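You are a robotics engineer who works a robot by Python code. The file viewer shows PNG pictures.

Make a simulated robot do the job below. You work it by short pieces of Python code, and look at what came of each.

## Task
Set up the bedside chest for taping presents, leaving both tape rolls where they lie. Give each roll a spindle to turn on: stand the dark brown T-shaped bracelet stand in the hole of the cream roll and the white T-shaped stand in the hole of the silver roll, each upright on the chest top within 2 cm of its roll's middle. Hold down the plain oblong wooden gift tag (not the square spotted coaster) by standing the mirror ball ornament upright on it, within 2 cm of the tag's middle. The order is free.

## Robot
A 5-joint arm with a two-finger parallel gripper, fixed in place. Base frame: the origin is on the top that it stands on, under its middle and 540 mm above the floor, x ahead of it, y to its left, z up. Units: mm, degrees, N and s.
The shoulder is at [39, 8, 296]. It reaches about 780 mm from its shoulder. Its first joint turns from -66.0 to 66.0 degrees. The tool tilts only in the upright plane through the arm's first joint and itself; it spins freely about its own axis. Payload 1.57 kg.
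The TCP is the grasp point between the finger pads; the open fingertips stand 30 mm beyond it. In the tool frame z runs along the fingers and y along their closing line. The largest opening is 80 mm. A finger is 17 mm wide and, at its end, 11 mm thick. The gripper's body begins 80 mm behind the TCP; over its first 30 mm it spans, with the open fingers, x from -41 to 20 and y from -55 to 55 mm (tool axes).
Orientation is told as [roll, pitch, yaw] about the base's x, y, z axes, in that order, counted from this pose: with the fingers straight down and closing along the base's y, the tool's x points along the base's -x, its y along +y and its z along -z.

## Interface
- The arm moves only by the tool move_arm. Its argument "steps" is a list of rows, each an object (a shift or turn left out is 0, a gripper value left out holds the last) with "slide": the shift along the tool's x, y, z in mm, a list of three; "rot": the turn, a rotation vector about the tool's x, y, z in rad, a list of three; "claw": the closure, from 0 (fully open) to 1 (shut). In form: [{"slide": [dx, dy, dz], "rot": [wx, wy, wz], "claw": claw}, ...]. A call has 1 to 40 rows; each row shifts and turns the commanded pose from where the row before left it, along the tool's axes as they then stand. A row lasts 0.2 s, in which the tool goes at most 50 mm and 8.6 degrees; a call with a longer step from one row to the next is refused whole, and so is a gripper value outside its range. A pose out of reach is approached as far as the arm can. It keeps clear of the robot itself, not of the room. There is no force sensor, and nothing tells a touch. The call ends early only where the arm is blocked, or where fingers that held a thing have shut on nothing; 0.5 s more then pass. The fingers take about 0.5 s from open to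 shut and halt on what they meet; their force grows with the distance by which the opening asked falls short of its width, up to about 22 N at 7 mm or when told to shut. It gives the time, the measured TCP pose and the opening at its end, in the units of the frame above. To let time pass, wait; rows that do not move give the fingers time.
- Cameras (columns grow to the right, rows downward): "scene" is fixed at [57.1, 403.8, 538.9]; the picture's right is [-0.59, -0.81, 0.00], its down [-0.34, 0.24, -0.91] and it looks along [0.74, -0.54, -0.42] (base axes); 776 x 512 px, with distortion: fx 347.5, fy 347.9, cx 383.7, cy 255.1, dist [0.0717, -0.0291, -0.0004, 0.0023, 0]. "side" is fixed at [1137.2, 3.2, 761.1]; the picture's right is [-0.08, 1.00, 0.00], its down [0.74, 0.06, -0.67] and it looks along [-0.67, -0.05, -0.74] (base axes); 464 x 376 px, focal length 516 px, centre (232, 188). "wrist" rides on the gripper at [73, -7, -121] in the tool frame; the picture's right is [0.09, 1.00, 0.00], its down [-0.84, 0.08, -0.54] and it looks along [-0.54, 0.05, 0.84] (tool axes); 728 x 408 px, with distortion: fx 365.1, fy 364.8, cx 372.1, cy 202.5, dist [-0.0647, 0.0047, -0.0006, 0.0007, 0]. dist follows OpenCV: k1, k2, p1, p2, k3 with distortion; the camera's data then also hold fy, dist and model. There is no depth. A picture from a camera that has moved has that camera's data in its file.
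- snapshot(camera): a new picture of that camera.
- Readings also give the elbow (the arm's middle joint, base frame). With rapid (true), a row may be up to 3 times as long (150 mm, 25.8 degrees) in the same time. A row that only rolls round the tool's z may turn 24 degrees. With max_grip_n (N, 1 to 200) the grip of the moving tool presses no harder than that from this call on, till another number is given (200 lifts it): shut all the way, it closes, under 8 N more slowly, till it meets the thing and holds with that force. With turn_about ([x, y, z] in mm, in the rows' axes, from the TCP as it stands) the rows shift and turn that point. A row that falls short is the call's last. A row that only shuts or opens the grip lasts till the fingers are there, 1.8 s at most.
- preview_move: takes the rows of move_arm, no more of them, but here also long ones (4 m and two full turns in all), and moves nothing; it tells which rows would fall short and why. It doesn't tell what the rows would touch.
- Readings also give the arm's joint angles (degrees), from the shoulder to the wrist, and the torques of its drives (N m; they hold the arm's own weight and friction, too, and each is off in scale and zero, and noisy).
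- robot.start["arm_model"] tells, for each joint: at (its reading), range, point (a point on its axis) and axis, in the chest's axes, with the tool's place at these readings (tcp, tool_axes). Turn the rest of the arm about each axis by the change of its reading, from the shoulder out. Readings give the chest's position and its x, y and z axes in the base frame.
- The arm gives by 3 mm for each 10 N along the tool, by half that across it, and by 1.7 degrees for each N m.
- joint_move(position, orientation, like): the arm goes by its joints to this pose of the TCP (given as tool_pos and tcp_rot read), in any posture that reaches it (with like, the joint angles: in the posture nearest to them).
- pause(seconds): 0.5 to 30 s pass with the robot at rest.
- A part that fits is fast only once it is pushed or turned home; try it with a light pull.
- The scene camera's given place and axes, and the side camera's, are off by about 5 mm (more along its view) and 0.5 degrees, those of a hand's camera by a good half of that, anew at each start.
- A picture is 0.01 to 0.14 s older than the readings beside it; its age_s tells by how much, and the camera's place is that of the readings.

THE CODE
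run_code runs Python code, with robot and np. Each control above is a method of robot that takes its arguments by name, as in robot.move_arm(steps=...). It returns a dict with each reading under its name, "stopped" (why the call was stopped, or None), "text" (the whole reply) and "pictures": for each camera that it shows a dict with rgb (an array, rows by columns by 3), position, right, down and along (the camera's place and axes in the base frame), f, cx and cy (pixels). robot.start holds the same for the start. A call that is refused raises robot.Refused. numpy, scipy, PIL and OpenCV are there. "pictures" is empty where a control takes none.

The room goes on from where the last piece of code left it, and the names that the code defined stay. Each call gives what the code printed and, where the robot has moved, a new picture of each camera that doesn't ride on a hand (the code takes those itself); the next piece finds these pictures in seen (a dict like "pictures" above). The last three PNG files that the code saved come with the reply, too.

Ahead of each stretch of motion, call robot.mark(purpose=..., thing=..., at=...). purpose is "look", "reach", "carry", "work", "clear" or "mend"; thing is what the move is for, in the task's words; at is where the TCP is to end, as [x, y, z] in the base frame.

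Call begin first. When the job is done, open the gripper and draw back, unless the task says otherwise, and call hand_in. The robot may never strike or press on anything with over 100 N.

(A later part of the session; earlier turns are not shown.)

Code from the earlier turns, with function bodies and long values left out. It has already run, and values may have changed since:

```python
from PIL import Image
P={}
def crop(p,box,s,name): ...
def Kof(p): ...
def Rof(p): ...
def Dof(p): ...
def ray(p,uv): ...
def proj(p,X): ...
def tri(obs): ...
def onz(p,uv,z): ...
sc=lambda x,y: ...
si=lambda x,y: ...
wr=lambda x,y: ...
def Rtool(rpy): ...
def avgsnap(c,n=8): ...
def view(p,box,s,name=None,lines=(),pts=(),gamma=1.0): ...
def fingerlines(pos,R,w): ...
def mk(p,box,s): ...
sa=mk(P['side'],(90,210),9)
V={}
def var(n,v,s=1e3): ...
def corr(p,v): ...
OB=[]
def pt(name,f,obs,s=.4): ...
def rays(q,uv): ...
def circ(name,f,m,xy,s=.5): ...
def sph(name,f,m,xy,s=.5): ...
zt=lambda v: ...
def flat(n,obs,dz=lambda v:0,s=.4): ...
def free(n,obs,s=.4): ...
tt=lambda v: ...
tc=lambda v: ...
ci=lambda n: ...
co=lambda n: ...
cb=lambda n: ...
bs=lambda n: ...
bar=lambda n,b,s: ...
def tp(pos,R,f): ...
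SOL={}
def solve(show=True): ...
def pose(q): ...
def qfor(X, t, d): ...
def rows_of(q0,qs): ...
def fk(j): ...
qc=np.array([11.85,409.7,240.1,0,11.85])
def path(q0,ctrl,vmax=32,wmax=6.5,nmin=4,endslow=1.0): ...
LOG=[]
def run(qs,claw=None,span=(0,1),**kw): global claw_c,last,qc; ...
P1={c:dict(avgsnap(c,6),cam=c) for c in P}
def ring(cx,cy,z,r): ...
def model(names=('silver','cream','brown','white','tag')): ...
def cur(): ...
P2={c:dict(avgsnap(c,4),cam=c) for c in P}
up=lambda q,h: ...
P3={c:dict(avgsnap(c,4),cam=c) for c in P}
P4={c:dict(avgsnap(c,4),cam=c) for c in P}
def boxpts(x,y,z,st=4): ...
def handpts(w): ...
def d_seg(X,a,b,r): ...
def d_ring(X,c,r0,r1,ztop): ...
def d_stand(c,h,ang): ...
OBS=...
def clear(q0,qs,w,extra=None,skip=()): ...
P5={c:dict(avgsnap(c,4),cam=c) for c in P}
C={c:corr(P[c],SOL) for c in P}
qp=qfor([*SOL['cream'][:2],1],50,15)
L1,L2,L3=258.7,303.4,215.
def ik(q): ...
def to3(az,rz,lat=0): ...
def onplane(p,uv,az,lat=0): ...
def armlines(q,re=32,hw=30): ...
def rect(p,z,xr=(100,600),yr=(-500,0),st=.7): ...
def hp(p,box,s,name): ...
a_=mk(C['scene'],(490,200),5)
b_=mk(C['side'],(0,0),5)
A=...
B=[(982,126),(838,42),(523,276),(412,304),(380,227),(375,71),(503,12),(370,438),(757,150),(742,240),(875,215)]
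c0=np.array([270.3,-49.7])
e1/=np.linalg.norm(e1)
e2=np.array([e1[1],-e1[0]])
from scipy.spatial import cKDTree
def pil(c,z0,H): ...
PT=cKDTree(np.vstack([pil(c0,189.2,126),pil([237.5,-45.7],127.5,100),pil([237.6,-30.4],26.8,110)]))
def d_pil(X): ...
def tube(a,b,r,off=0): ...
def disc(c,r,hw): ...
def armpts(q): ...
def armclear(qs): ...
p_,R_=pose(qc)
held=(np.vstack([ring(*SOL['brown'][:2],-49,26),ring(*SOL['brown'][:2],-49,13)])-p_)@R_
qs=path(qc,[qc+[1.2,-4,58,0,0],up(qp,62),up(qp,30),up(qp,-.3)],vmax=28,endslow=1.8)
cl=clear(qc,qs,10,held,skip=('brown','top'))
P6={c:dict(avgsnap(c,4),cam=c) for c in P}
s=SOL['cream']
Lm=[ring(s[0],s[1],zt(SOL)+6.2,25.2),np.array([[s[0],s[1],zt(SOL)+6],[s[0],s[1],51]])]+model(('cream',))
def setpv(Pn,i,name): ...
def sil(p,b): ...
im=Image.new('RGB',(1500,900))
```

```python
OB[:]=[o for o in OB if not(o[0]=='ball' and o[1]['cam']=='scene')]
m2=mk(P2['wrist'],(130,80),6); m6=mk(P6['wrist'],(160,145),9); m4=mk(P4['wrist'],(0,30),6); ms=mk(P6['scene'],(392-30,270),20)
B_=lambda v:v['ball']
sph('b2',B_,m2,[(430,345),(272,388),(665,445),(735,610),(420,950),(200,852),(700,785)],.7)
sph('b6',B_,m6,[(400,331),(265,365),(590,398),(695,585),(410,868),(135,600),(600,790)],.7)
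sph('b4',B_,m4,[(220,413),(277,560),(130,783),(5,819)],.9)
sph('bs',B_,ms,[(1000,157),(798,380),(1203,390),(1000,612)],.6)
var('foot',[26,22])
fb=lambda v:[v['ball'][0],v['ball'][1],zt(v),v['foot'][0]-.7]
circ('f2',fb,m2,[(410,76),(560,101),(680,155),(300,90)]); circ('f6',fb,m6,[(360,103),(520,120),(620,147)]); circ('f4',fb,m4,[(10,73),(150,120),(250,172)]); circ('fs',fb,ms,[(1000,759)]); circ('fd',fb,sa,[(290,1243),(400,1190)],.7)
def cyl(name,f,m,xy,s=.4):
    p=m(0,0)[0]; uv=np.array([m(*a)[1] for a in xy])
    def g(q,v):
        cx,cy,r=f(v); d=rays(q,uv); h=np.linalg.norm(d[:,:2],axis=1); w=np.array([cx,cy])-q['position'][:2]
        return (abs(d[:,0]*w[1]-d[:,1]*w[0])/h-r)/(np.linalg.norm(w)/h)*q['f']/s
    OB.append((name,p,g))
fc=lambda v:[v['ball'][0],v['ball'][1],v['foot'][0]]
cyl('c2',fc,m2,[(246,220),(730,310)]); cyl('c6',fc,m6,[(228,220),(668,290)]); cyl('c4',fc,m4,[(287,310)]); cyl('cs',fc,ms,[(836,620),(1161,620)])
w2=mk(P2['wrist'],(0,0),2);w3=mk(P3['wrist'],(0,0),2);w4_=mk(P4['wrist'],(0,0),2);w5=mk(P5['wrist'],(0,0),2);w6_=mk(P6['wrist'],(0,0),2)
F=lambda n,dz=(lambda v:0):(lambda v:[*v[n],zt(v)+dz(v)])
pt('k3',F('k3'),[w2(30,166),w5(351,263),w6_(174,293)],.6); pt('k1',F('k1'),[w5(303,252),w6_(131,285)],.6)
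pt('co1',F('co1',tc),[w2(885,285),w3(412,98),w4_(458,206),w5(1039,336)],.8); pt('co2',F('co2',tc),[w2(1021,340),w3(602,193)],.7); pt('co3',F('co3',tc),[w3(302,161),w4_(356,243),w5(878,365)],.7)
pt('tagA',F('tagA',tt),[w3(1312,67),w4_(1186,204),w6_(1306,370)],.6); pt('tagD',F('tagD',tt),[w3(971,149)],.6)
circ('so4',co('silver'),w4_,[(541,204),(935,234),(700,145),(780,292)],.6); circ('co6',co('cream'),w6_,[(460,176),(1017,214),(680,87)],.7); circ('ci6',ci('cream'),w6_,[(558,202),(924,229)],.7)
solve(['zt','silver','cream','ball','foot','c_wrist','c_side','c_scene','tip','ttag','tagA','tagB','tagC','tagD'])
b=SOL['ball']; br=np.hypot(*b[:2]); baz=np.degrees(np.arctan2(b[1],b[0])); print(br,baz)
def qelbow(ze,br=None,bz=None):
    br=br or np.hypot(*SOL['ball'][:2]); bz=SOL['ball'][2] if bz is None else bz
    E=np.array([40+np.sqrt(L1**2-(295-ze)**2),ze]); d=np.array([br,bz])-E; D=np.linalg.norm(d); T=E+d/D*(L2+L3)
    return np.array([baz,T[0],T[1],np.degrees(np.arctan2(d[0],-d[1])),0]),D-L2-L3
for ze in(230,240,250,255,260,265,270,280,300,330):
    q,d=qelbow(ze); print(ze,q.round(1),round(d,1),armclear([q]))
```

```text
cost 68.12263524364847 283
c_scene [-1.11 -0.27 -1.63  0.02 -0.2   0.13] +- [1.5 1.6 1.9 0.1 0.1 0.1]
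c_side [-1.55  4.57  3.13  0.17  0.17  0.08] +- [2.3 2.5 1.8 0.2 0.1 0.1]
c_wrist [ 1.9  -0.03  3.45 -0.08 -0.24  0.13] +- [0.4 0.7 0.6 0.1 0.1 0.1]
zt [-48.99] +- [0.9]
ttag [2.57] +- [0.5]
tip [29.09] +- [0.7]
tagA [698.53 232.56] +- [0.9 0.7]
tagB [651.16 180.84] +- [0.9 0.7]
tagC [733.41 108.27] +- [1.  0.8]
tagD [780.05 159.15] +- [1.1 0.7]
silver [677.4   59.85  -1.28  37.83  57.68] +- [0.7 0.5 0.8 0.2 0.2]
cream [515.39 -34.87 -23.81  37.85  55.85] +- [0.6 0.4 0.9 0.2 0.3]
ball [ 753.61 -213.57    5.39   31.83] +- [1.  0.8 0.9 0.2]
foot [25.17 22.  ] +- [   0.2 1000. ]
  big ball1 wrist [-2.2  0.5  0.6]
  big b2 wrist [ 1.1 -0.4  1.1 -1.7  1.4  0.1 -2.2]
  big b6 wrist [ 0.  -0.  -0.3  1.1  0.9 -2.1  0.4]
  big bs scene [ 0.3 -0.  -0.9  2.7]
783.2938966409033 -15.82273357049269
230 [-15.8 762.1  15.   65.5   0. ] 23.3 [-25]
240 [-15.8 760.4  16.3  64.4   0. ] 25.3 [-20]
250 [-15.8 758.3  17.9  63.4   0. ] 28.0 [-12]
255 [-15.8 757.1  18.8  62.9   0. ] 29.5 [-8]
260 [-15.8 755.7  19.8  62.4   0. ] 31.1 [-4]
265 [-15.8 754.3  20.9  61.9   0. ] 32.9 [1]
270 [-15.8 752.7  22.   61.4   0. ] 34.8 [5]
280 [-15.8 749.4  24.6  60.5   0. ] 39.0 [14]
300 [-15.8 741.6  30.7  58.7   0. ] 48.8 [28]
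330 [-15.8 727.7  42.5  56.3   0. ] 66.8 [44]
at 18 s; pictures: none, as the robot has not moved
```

```python
OBS['brown']=d_stand(SOL['cream'],51,56)
def qtip(az,r,z,t): return np.array([az,r-30*np.sin(np.radians(t)),z+30*np.cos(np.radians(t)),t,0])
a=qc[0]
qb=qtip(a,484,70,44)
qs1=path(qc,[qtip(a,482,18,43),qb],vmax=28)
print(np.array(qs1).round(1)); print(clear(qc,qs1,[30]+list(np.linspace(30,50,len(qs1)))),armclear(qs1))
qpre,_=qelbow(288); qgb,dg_=qelbow(261)
qs2=path(qb,[qtip(a-2,494,100,45),qtip(baz+2,610,88,52),qtip(baz,715,42,56.5),qpre],vmax=36,endslow=1.8)
print(np.array(qs2).round(1)); print(clear(qb,qs2,80),armclear(qs2))
print(robot.preview_move(steps=rows_of(qc,qs1+qs2+[qgb]))['text'])
```

```text
[[ -3.9 500.7  13.4  49.3   0. ]
 [ -3.9 488.6  23.9  47.4   0. ]
 [ -3.9 472.9  45.2  45.    0. ]
 [ -3.9 464.6  70.4  43.9   0. ]
 [ -3.9 463.1  86.3  43.9   0. ]
 [ -3.9 463.2  91.6  44.    0. ]]
{'silver': (102.9, 0.25), 'cream': (14.3, 0.25), 'white': (140.4, 0.25), 'brown': (5.0, 3.75), 'top': (34.3, 0.25), 'ball': (239.4, 0.25), 'pillow': (5.9, 2.75)} [29, 21, 22, 27, 34, 37]
[[ -4.3 465.6  97.2  44.2   0. ]
 [ -5.7 478.1 109.2  45.2   0. ]
 [ -8.1 506.1 115.3  47.    0. ]
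 [-10.3 535.6 113.   48.9   0. ]
 [-12.1 565.7 107.4  50.6   0. ]
 [-13.6 596.7  98.8  52.3   0. ]
 [-14.6 628.1  87.   53.8   0. ]
 [-15.2 659.7  72.3  55.2   0. ]
 [-15.6 691.1  56.7  56.7   0. ]
 [-15.7 715.4  43.9  58.    0. ]
 [-15.8 732.7  34.5  59.    0. ]
 [-15.8 743.   28.8  59.6   0. ]
 [-15.8 746.4  26.9  59.8   0. ]]
{'silver': (133.0, 5.5), 'cream': (71.7, 10.75), 'white': (133.3, 4.25), 'brown': (27.6, 0.25), 'top': (53.4, 13), 'ball': (10.5, 13), 'pillow': (26.4, 6)} [40, 44, 44, 41, 39, 40, 45, 50, 51, 45, 37, 25, 20]
every row is in reach
at 18 s; pictures: scene, side
```

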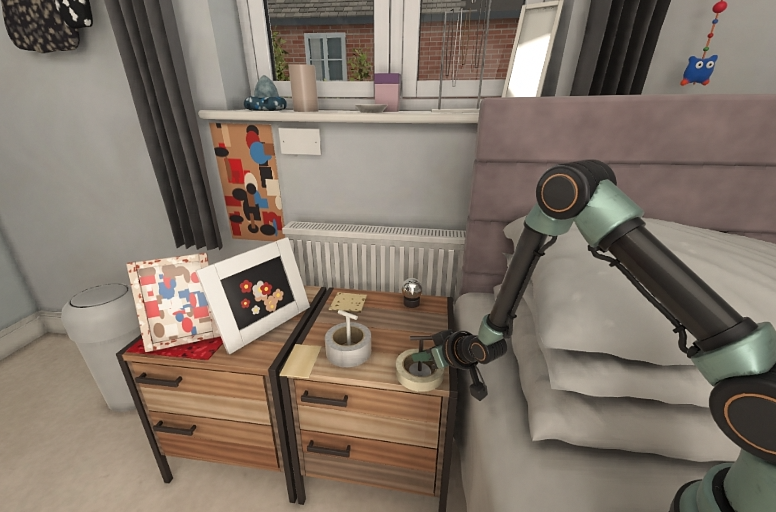

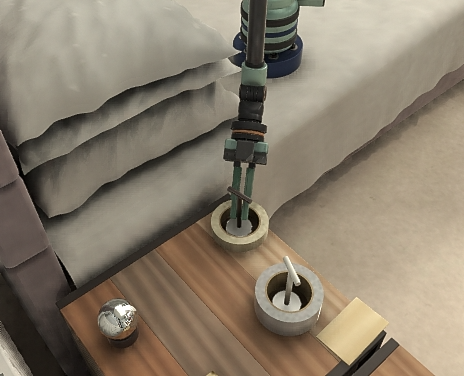

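```python
qb=qc+[0,-6,92,0,0]
qs1=path(qc,[qb],vmax=34)
c1_=clear(qc,qs1,80); print(c1_,armclear(qs1))
qs2=path(qb,[qtip(a-5,560,92,51),qtip(baz+.5,640,78,54),qtip(baz,715,42,56.5),qpre],vmax=36,endslow=1.8)
c2_=clear(qb,qs2,80); print(np.array(qs2).round(1)); print(c2_,armclear(qs2))
assert min(v[0] for v in list(c1_.values())+list(c2_.values()))>7 and min(armclear(qs1+qs2))>15
assert 'every row' in robot.preview_move(steps=rows_of(qc,qs1+qs2))['text']
robot.mark(purpose='clear',thing='dark brown T-shaped bracelet stand',at=pose(qb)[0].round(1).tolist())
qs=[qc]+qs1
run(qs,claw=0.,span=(0,1/len(qs)))
assert last['stopped'] is None and last['gripper_width']>75
robot.mark(purpose='reach',thing='mirror ball ornament',at=pose(qgb)[0].round(1).tolist())
run(qs2)
P7={c:dict(avgsnap(c,4),cam=c) for c in P}; setpv(P7,len(LOG)-1,'pv7')
FL=fingerlines(*pose(qc),80)
w=corr(P7['wrist'],SOL); view(w,(0,0,728,408),2,'a.png',[sil(w,SOL['ball'])]+FL,gamma=.7)
view(corr(P7['side'],SOL),(60,0,340,376),4,'b.png',FL,gamma=.7)
view(corr(P7['scene'],SOL),(380,220,660,400),5,'c.png',gamma=.7)
```

```text
{'silver': (91.1, 0.25), 'cream': (9.4, 0.25), 'white': (120.5, 3.25), 'brown': (11.6, 2.25), 'top': (34.8, 0.25), 'ball': (226.7, 0.25), 'pillow': (15.4, 3)} [30, 26, 33, 36, 41, 44]
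[[ -4.5 503.7 103.3  50.1   0. ]
 [ -6.2 517.9 105.6  50.5   0. ]
 [ -9.  542.8 106.8  51.3   0. ]
 [-11.5 569.  104.5  52.2   0. ]
 [-13.6 596.9  98.5  53.3   0. ]
 [-15.1 627.3  88.4  54.4   0. ]
 [-15.6 659.2  73.9  55.5   0. ]
 [-15.7 690.8  57.4  56.8   0. ]
 [-15.8 715.2  44.2  58.    0. ]
 [-15.8 732.6  34.6  59.    0. ]
 [-15.8 743.   28.8  59.6   0. ]
 [-15.8 746.4  26.9  59.8   0. ]]
{'silver': (124.0, 2.75), 'cream': (71.8, 10), 'white': (116.7, 2.5), 'brown': (22.9, 1.5), 'top': (53.4, 12), 'ball': (10.5, 12), 'pillow': (24.0, 5)} [44, 43, 42, 40, 38, 41, 47, 50, 45, 37, 25, 20]
7 rows; time_s: 20.4
tool_pos: [498.0, -32.9, 101.2]
tcp_rot: [0.1, -50.1, -3.9]
gripper_width: 80.2
joint angles: [3.8, 30.1, 0.0, 126.0, 0.0, -26.2, 0.1]
joint torques: [0.13, -6.25, 0.31, -2.82, -0.03, -0.87, 0.03]
elbow: [189.0, -12.7, 504.5]
joints allow a turn about the tool's z of: [170.0, -170.0]
chest position: [-0.2, 0.2, 295.0]
chest axes: [[1.0, 0.0, 0.0], [0.0, 1.0, 0.0], [0.0, 0.0, 1.0]]
stopped None aim [497.9 -33.6 102.3] fk [497.9 -33.  101.1] rot err [-0.07 -0.1   0.03]
12 rows; time_s: 23.2
tool_pos: [717.8, -203.6, 28.0]
tcp_rot: [0.1, -59.6, -15.7]
gripper_width: 80.2
joint angles: [15.8, 86.3, 0.0, 38.4, 0.0, -4.3, 0.0]
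joint torques: [0.41, -9.9, 0.32, -4.95, -0.03, -1.14, 0.01]
elbow: [286.1, -81.8, 291.8]
joints allow a turn about the tool's z of: [170.0, -170.0]
chest position: [-0.2, 0.2, 295.0]
chest axes: [[1.0, 0.0, 0.0], [0.0, 1.0, 0.0], [0.0, 0.0, 1.0]]
stopped None aim [ 718.2 -203.5   26.9] fk [ 718.  -203.1   26.4] rot err [-0.21  0.15 -0.06]
at 23 s; pictures: scene, side, a.png, b.png, c.png
```

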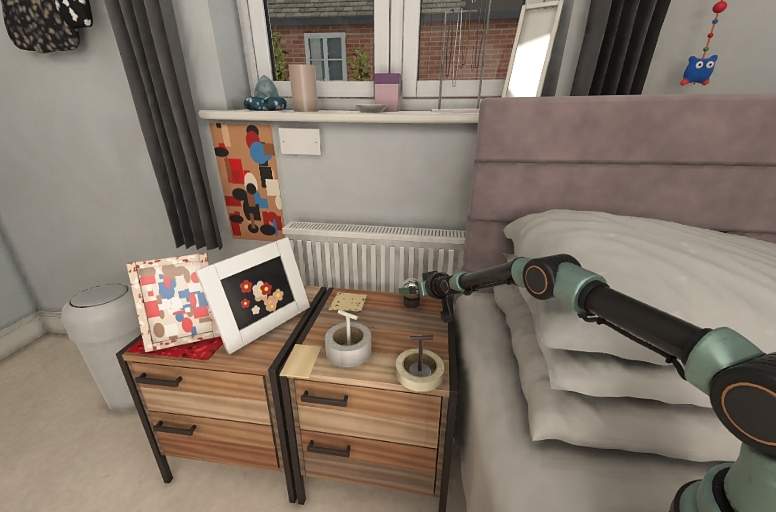

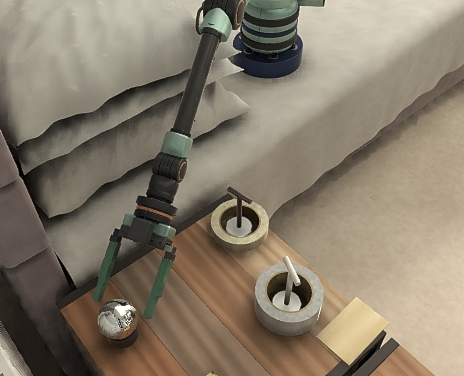

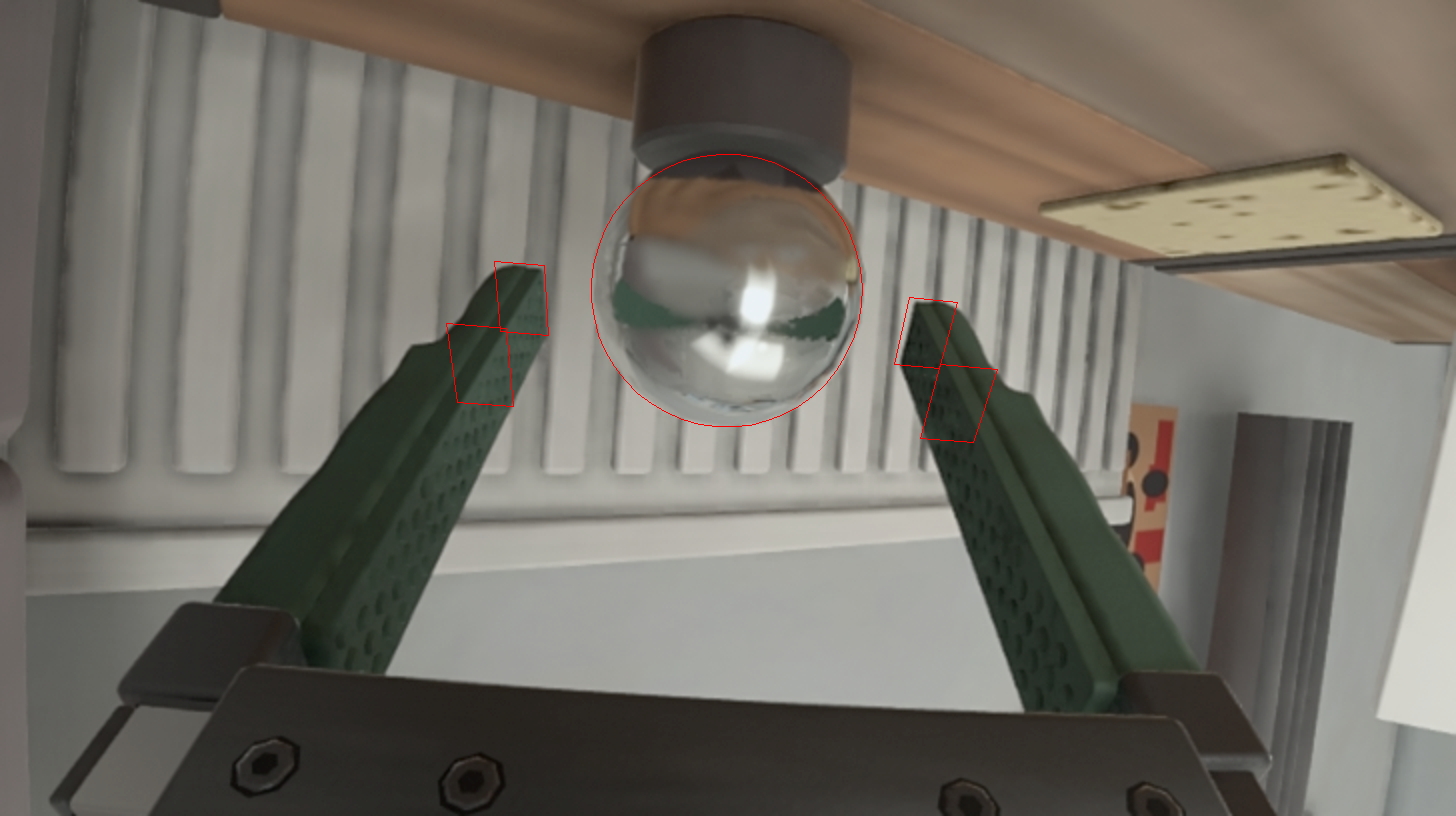

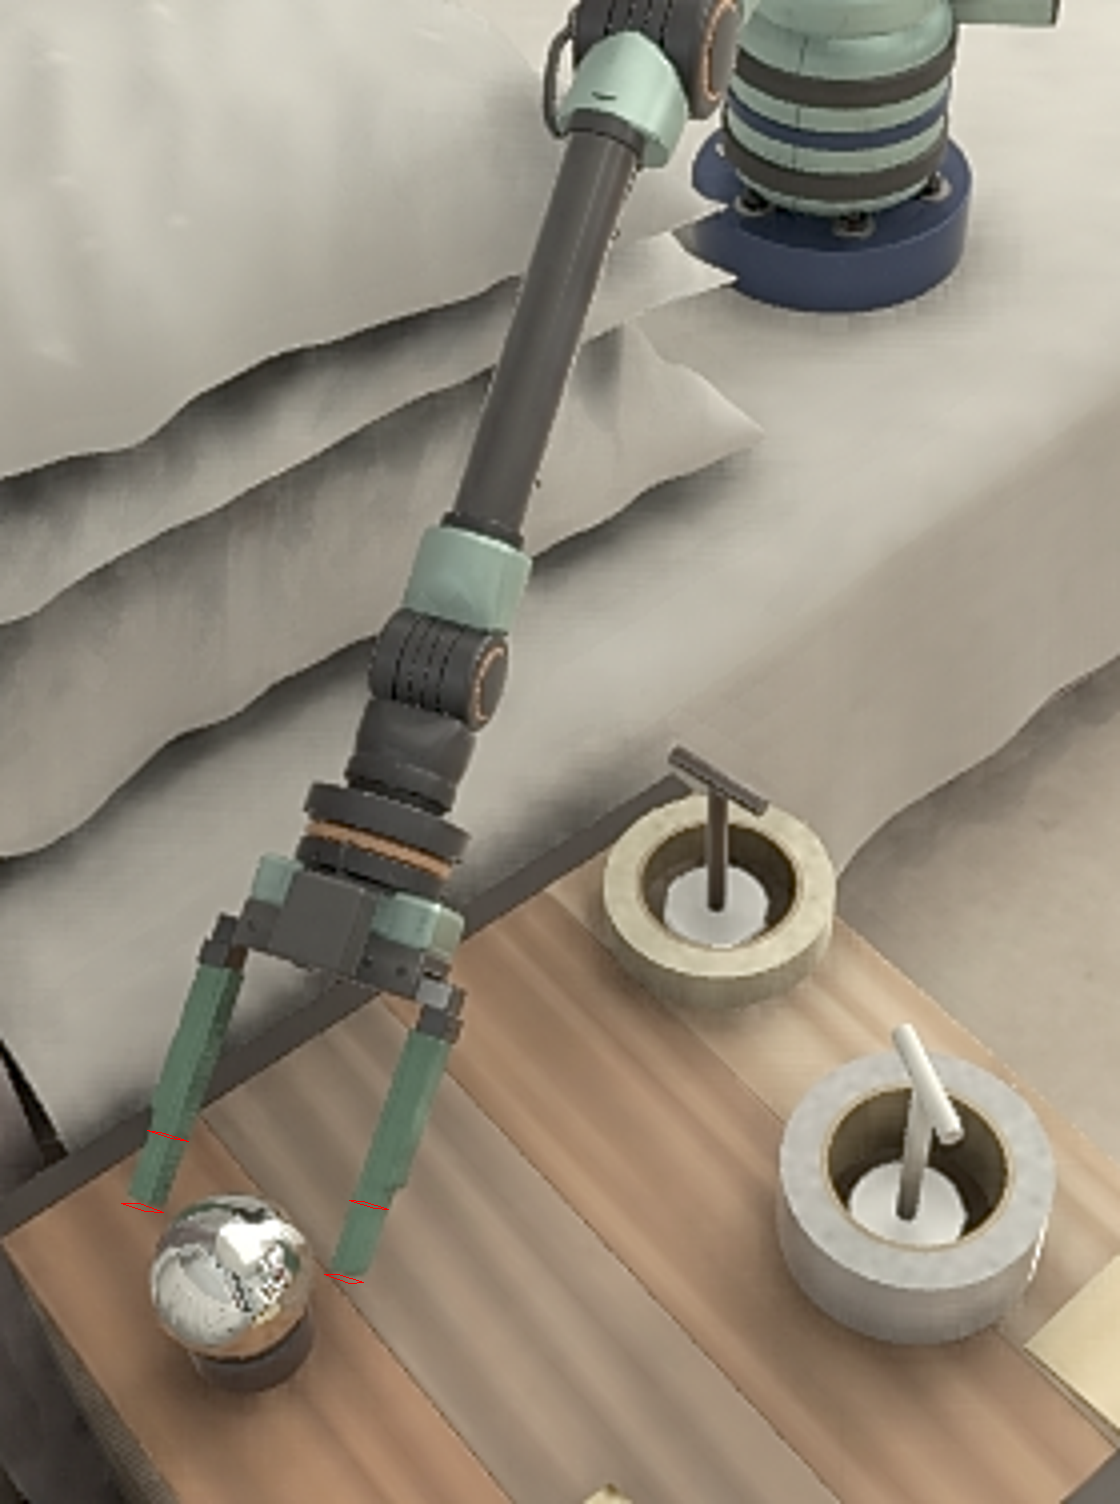

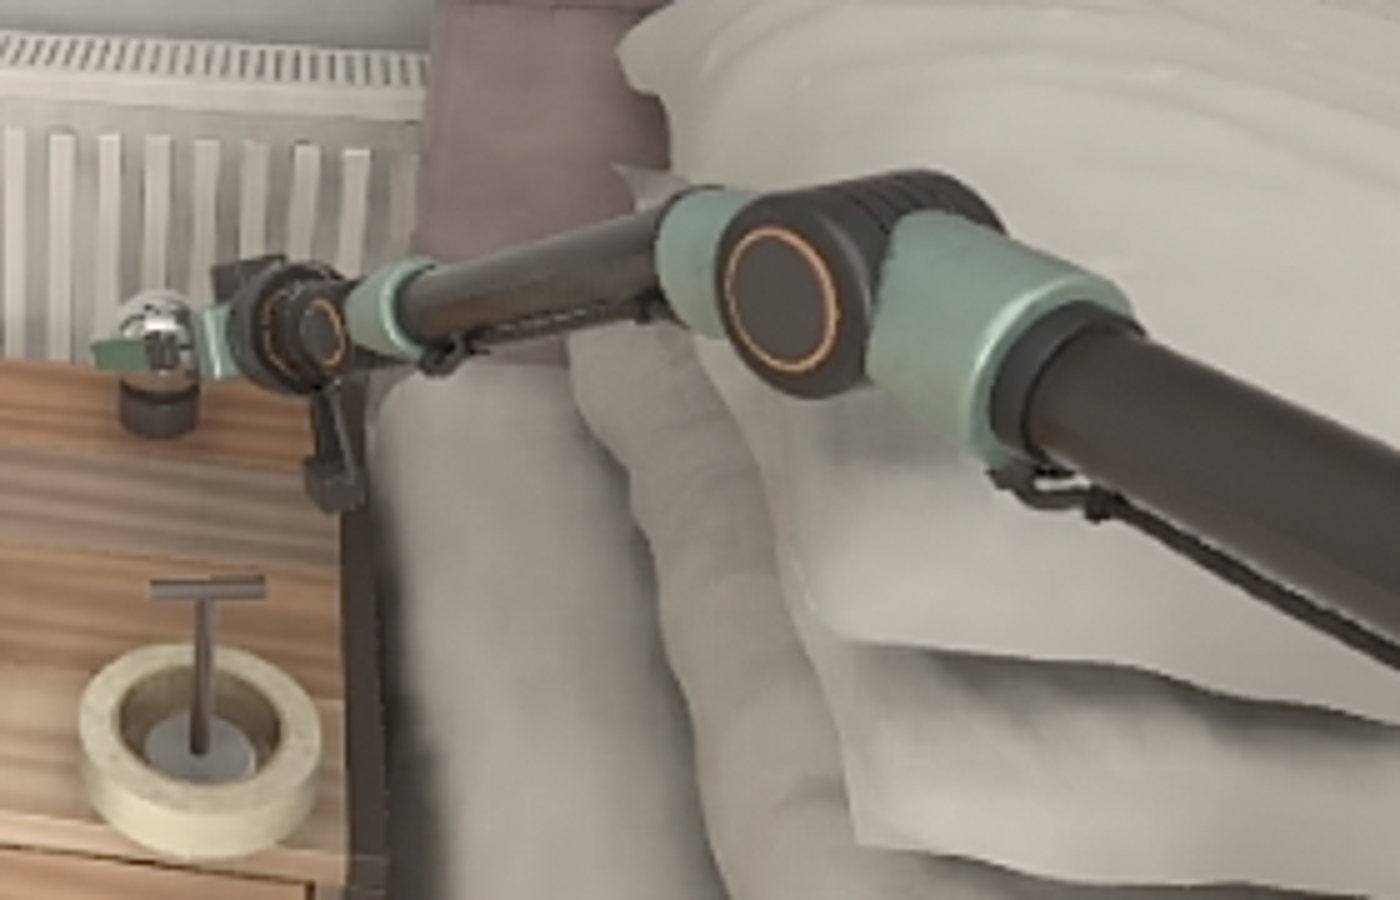

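```python
qgb,dg_=qelbow(260); qgb[0]+=.05
robot.mark(purpose='reach',thing='mirror ball ornament',at=pose(qgb)[0].round(1).tolist())
run([qc+(qgb-qc)*f for f in(.3,.65,.9,1)])
print(ik(qc),dg_)
P8={c:dict(avgsnap(c,6),cam=c) for c in P}; setpv(P8,len(LOG)-1,'pv8')
FL=fingerlines(*pose(qc),80)
w=corr(P8['wrist'],SOL); view(w,(220,0,520,260),4,'a.png',[sil(w,SOL['ball'])]+FL,gamma=.7)
im=Image.new('RGB',(1600,900)); im.paste(view(corr(P8['side'],SOL),(75,270,175,360),9,None,FL,pts=[SOL['ball'][:3]],gamma=.7),(0,0)); im.paste(view(P8['side'],(170,0,270,120),7,gamma=.9),(900,0)); im.save('b.png')
view(corr(P8['scene'],SOL),(480,240,640,380),7,'c.png',gamma=.8)
```

```text
4 rows; time_s: 24.2
tool_pos: [722.4, -203.7, 25.4]
tcp_rot: [0.1, -61.2, -15.8]
gripper_width: 80.2
joint angles: [15.8, 88.8, 0.0, 35.1, 0.0, -5.2, 0.0]
joint torques: [0.24, -9.94, 0.3, -4.99, -0.03, -1.11, 0.02]
elbow: [283.2, -79.1, 278.2]
joints allow a turn about the tool's z of: [170.0, -170.0]
chest position: [-0.2, 0.2, 295.0]
chest axes: [[1.0, 0.0, 0.0], [0.0, 1.0, 0.0], [0.0, 0.0, 1.0]]
stopped in row 4: the arm was blocked; the commanded pose is now the measured one
stopped stopped in row 4: the arm was blocked; the commanded pose is now the measured one aim [ 727.3 -205.4   19.8] fk [ 722.6 -204.4   24.3] rot err [-0.08  1.2   0.01]
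(array([ 40., 295.]), array([296.32145833, 260.        ]), array([565.18852664, 119.42240727]), np.float64(553.760308783668)) 31.118536096142748
at 24 s; pictures: scene, side, a.png, b.png, c.png
```

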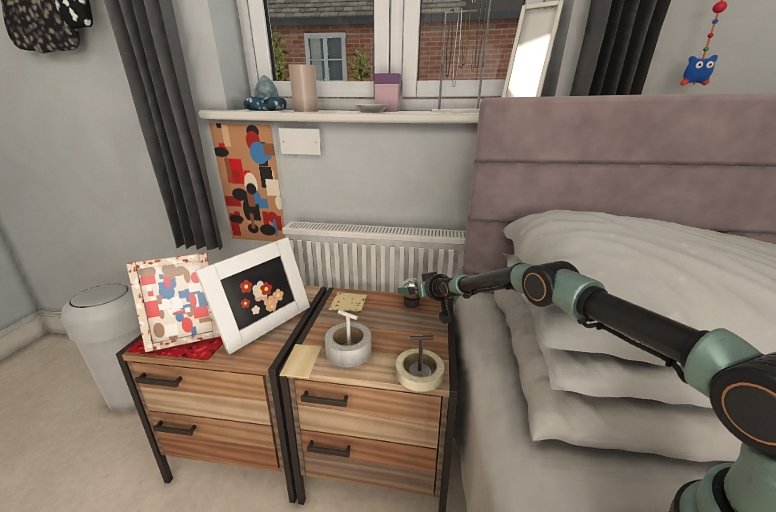

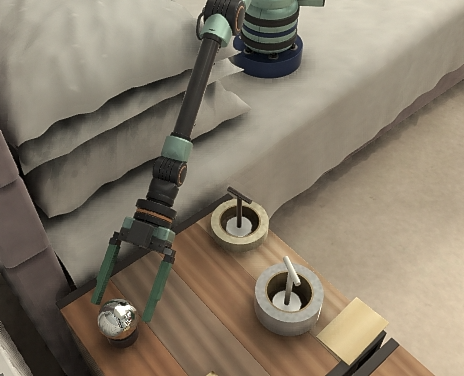

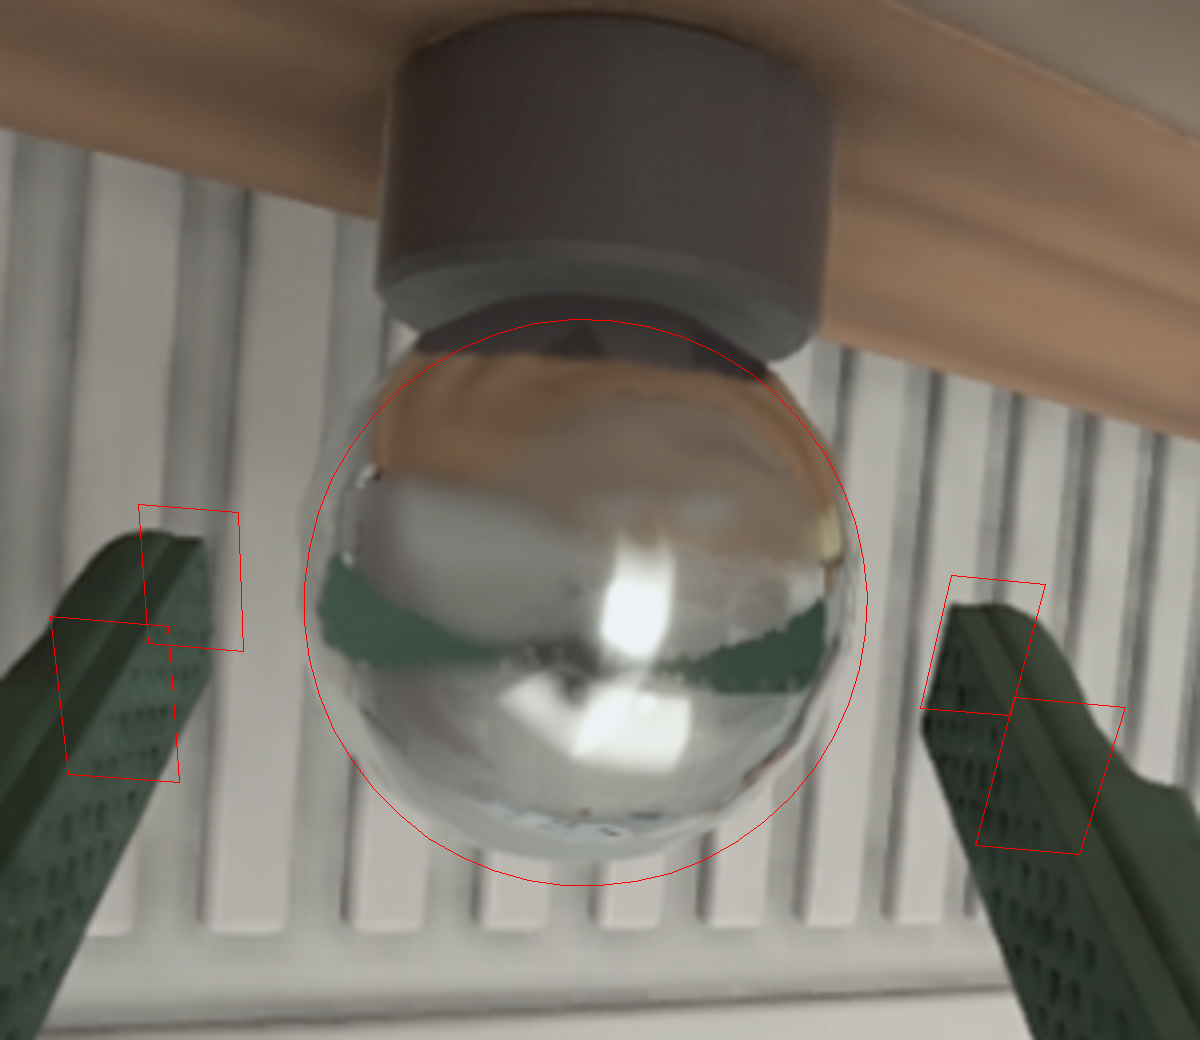

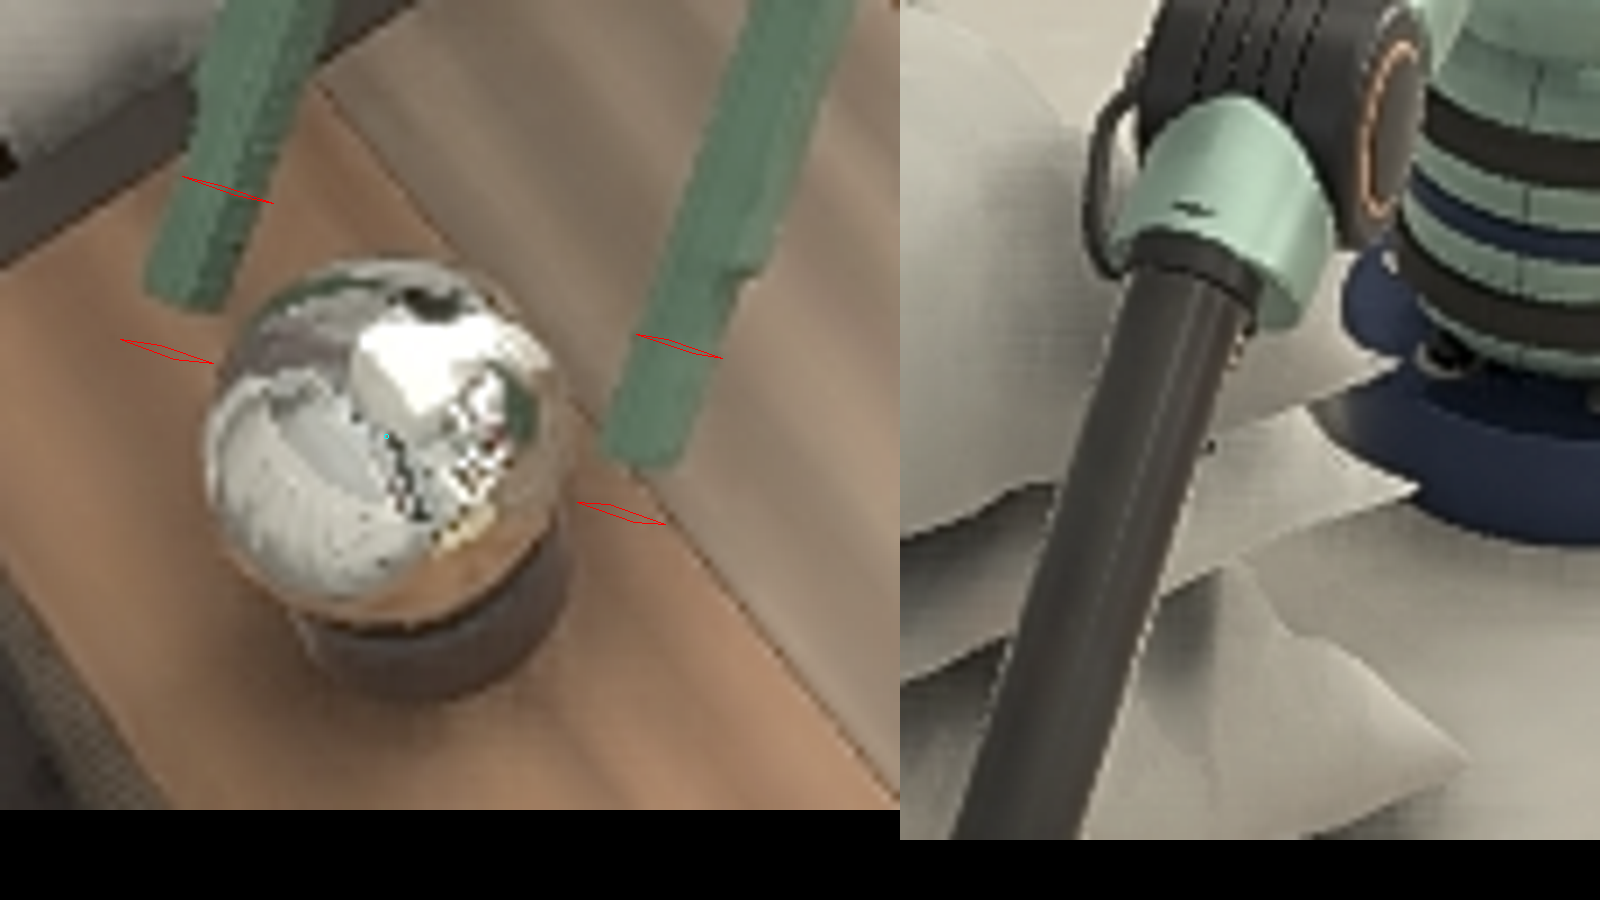

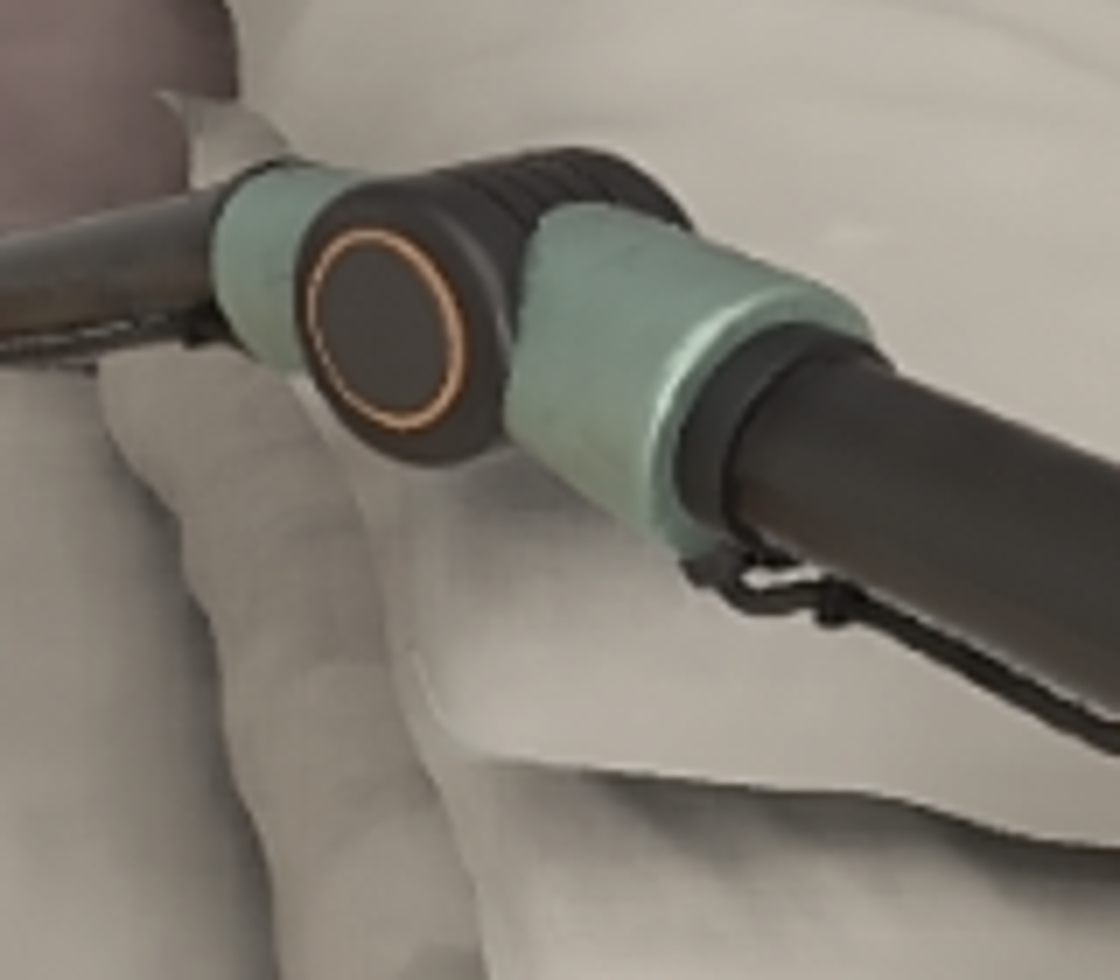

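```python
pf,Rf=fk(last['joint angles']); pm=.65*pf+.35*np.array(last['tool_pos'])
qc=np.array([-15.79,np.hypot(*pm[:2]),pm[2],61.25,0]); LOG[-1]=(qc,last); setpv(P8,len(LOG)-1,'pv8')
m8=mk(P8['wrist'],(220,0),4)
sph('b8',B_,m8,[(580,295),(420,340),(765,366),(294,575),(857,580),(580,862)],.7)
cyl('c8',fc,m8,[(386,180),(829,230)]); circ('f8',fb,m8,[(590,11),(480,27),(740,38)])
solve(['ball','foot','zt'])
p_,R_=pose(qc); print(qc,'ball in tool',R_.T@(SOL['ball'][:3]-p_))
# did the stands creep between the pads while carried?
def prof(Pn,col,r0,r1): return Pn['wrist']['rgb'][r0:r1,col[0]:col[1]].astype(float).mean((1,2))
for A_,B2,r0,r1 in[(P2,P3,22,40),(P5,P6,66,80)]:
    print(prof(A_,(366,376),r0,r1).round()); print(prof(B2,(366,376),r0,r1).round())
im=Image.new('RGB',(1600,800)); im.paste(view(P8['wrist'],(225,115,305,195),10,gamma=.5),(0,0)); im.paste(view(P8['wrist'],(430,135,510,215),10,gamma=.5),(800,0)); im.save('a.png')
view(P3['wrist'],(300,125,430,215),10,'b.png',gamma=.5)
```

```text
cost 74.1686481628613 294
zt [-49.28] +- [0.9]
ball [ 753.31 -214.08    4.95   32.04] +- [0.9 0.7 0.8 0.1]
foot [25.28 22.  ] +- [   0.1 1000. ]
  big ball1 wrist [-2.7  0.4  0.6]
  big b2 wrist [ 0.5 -1.   0.6 -2.   1.2 -0.2 -2.4]
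  big b6 wrist [-0.3 -0.4 -0.6  0.9  0.8 -2.4  0.2]
  big bs scene [ 0.2 -0.  -1.1  2.5]
  big f8 wrist [-0.5  2.1 -0.6]
[-15.79       750.79229765  24.68842207  61.25         0.        ] ball in tool [ 1.75029937 -1.0141348  37.85659815]
[ 62.  63.  64.  66.  65.  66.  84. 119. 128. 128. 129. 130. 126. 105.
  96.  96.  97.  97.]
[ 96.  98.  99. 100. 101. 101. 115. 143. 151. 151. 152. 154. 147. 116.
 100. 101. 102. 101.]
[68. 66. 65. 64. 64. 62. 47. 27. 21. 22. 22. 22. 23. 24.]
[92. 82. 70. 68. 68. 65. 45. 28. 26. 27. 26. 27. 27. 27.]
at 24 s; pictures: a.png, b.png
```

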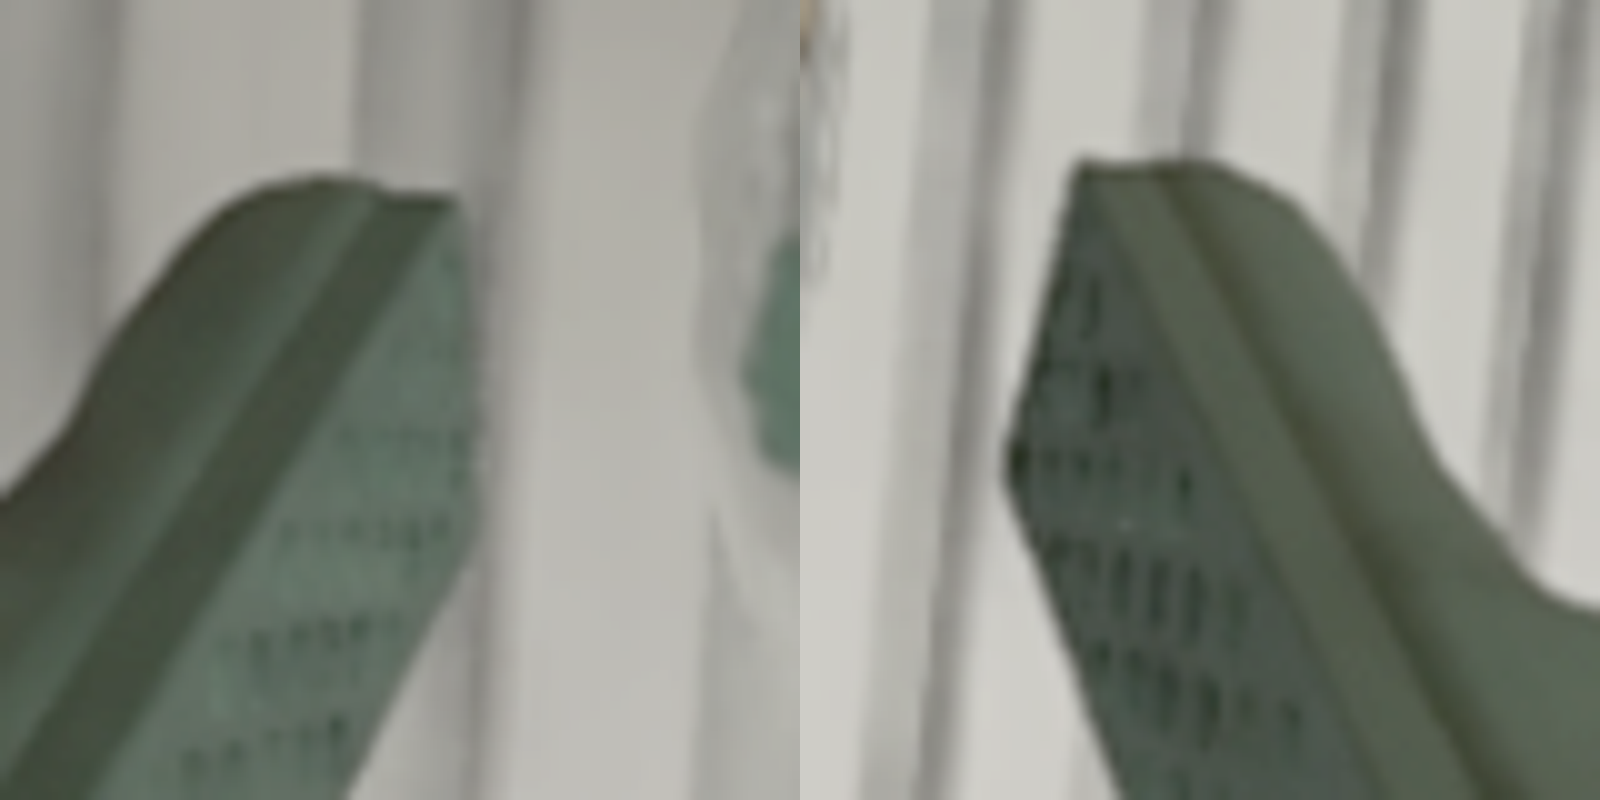

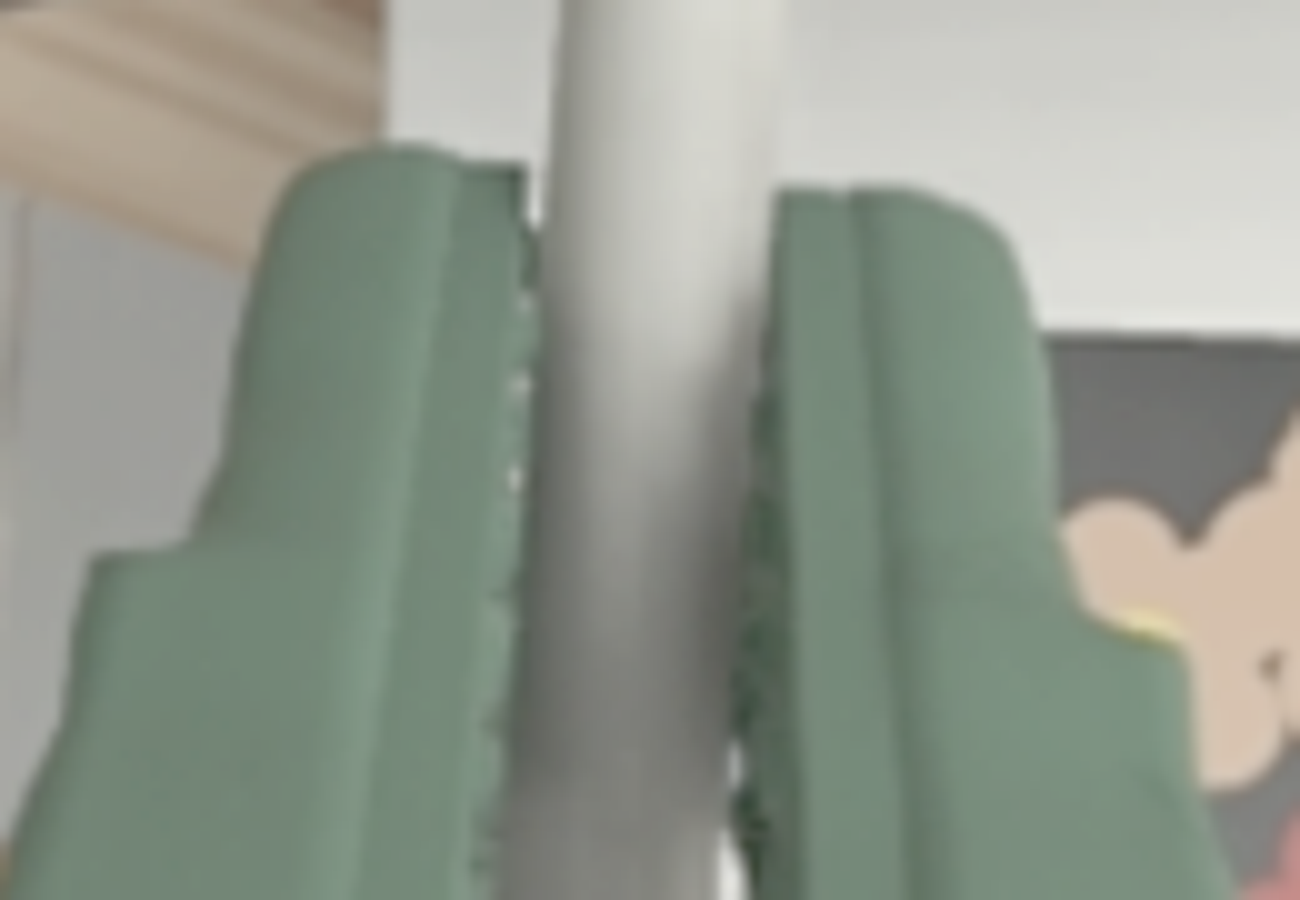

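```python
q0=qc.copy(); qd=q0+[1.5,-40,0,0,0]
qs=[q0]+path(q0,[q0+[.1,-4,4,0,0],up(qd,4),up(qd,-.2)],vmax=13)
print(np.array(qs).round(1),armclear(qs),[round(ik(q)[1][1]) for q in qs],clear(q0,qs,60,skip=('ball',)))
robot.mark(purpose='carry',thing='mirror ball ornament',at=pose(qd)[0].round(1).tolist())
run(qs,claw=.3,span=(0,1/len(qs)))
P9={c:dict(avgsnap(c,4),cam=c) for c in P}; setpv(P9,len(LOG)-1,'pv9')
p0_,R0_=pose(q0); bt=R0_.T@(SOL['ball'][:3]-p0_); p_,R_=pose(qc); bp=np.r_[p_+R_@bt,32]; print(bp)
FL=fingerlines(*pose(qc),last['gripper_width'])
w=corr(P9['wrist'],SOL); view(w,(220,0,520,260),4,'a.png',[sil(w,bp),ring(bp[0],bp[1],zt(SOL),24.6)]+FL,gamma=.7)
d=corr(P9['side'],SOL); view(d,(85,245,195,355),9,'b.png',FL+[sil(d,bp),ring(bp[0],bp[1],zt(SOL),24.6)],gamma=.7)
```

```text
[[-15.8 750.8  24.7  61.2   0. ]
 [-15.7 748.8  26.1  61.2   0. ]
 [-15.5 742.   27.9  61.2   0. ]
 [-15.1 730.4  28.7  61.2   0. ]
 [-14.6 718.8  28.2  61.2   0. ]
 [-14.3 712.1  26.5  61.3   0. ]
 [-14.3 710.8  24.5  61.2   0. ]] [12, 16, 25, 36, 40, 41, 41] [277, 283, 296, 313, 325, 331, 330] {'silver': (128.8, 7), 'cream': (43.6, 7), 'white': (157.4, 7), 'brown': (57.3, 7), 'top': (49.5, 7), 'pillow': (80.0, 0.25)}
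7 rows; time_s: 25.7
tool_pos: [706.7, -191.4, 28.9]
tcp_rot: [0.2, -61.5, -15.3]
gripper_width: 56.0
joint angles: [15.1, 81.4, 0.0, 49.2, 0.0, -12.0, 0.1]
joint torques: [0.37, -9.31, 0.32, -4.58, -0.03, -1.25, 0.02]
elbow: [289.4, -75.4, 311.3]
joints allow a turn about the tool's z of: [170.0, -170.0]
chest position: [-0.2, 0.2, 295.0]
chest axes: [[1.0, 0.0, 0.0], [0.0, 1.0, 0.0], [0.0, 0.0, 1.0]]
stopped in row 4: the held thing left the tool; the commanded pose is now the measured one
stopped stopped in row 4: the held thing left the tool; the commanded pose is now the measured one aim [ 688.8 -175.4   24.5] fk [ 706.9 -190.6   28.2] rot err [ 0.69 -0.25  0.48]
[ 719.89636327 -184.41199408    4.74528925   32.        ]
at 26 s; pictures: scene, side, a.png, b.png
```

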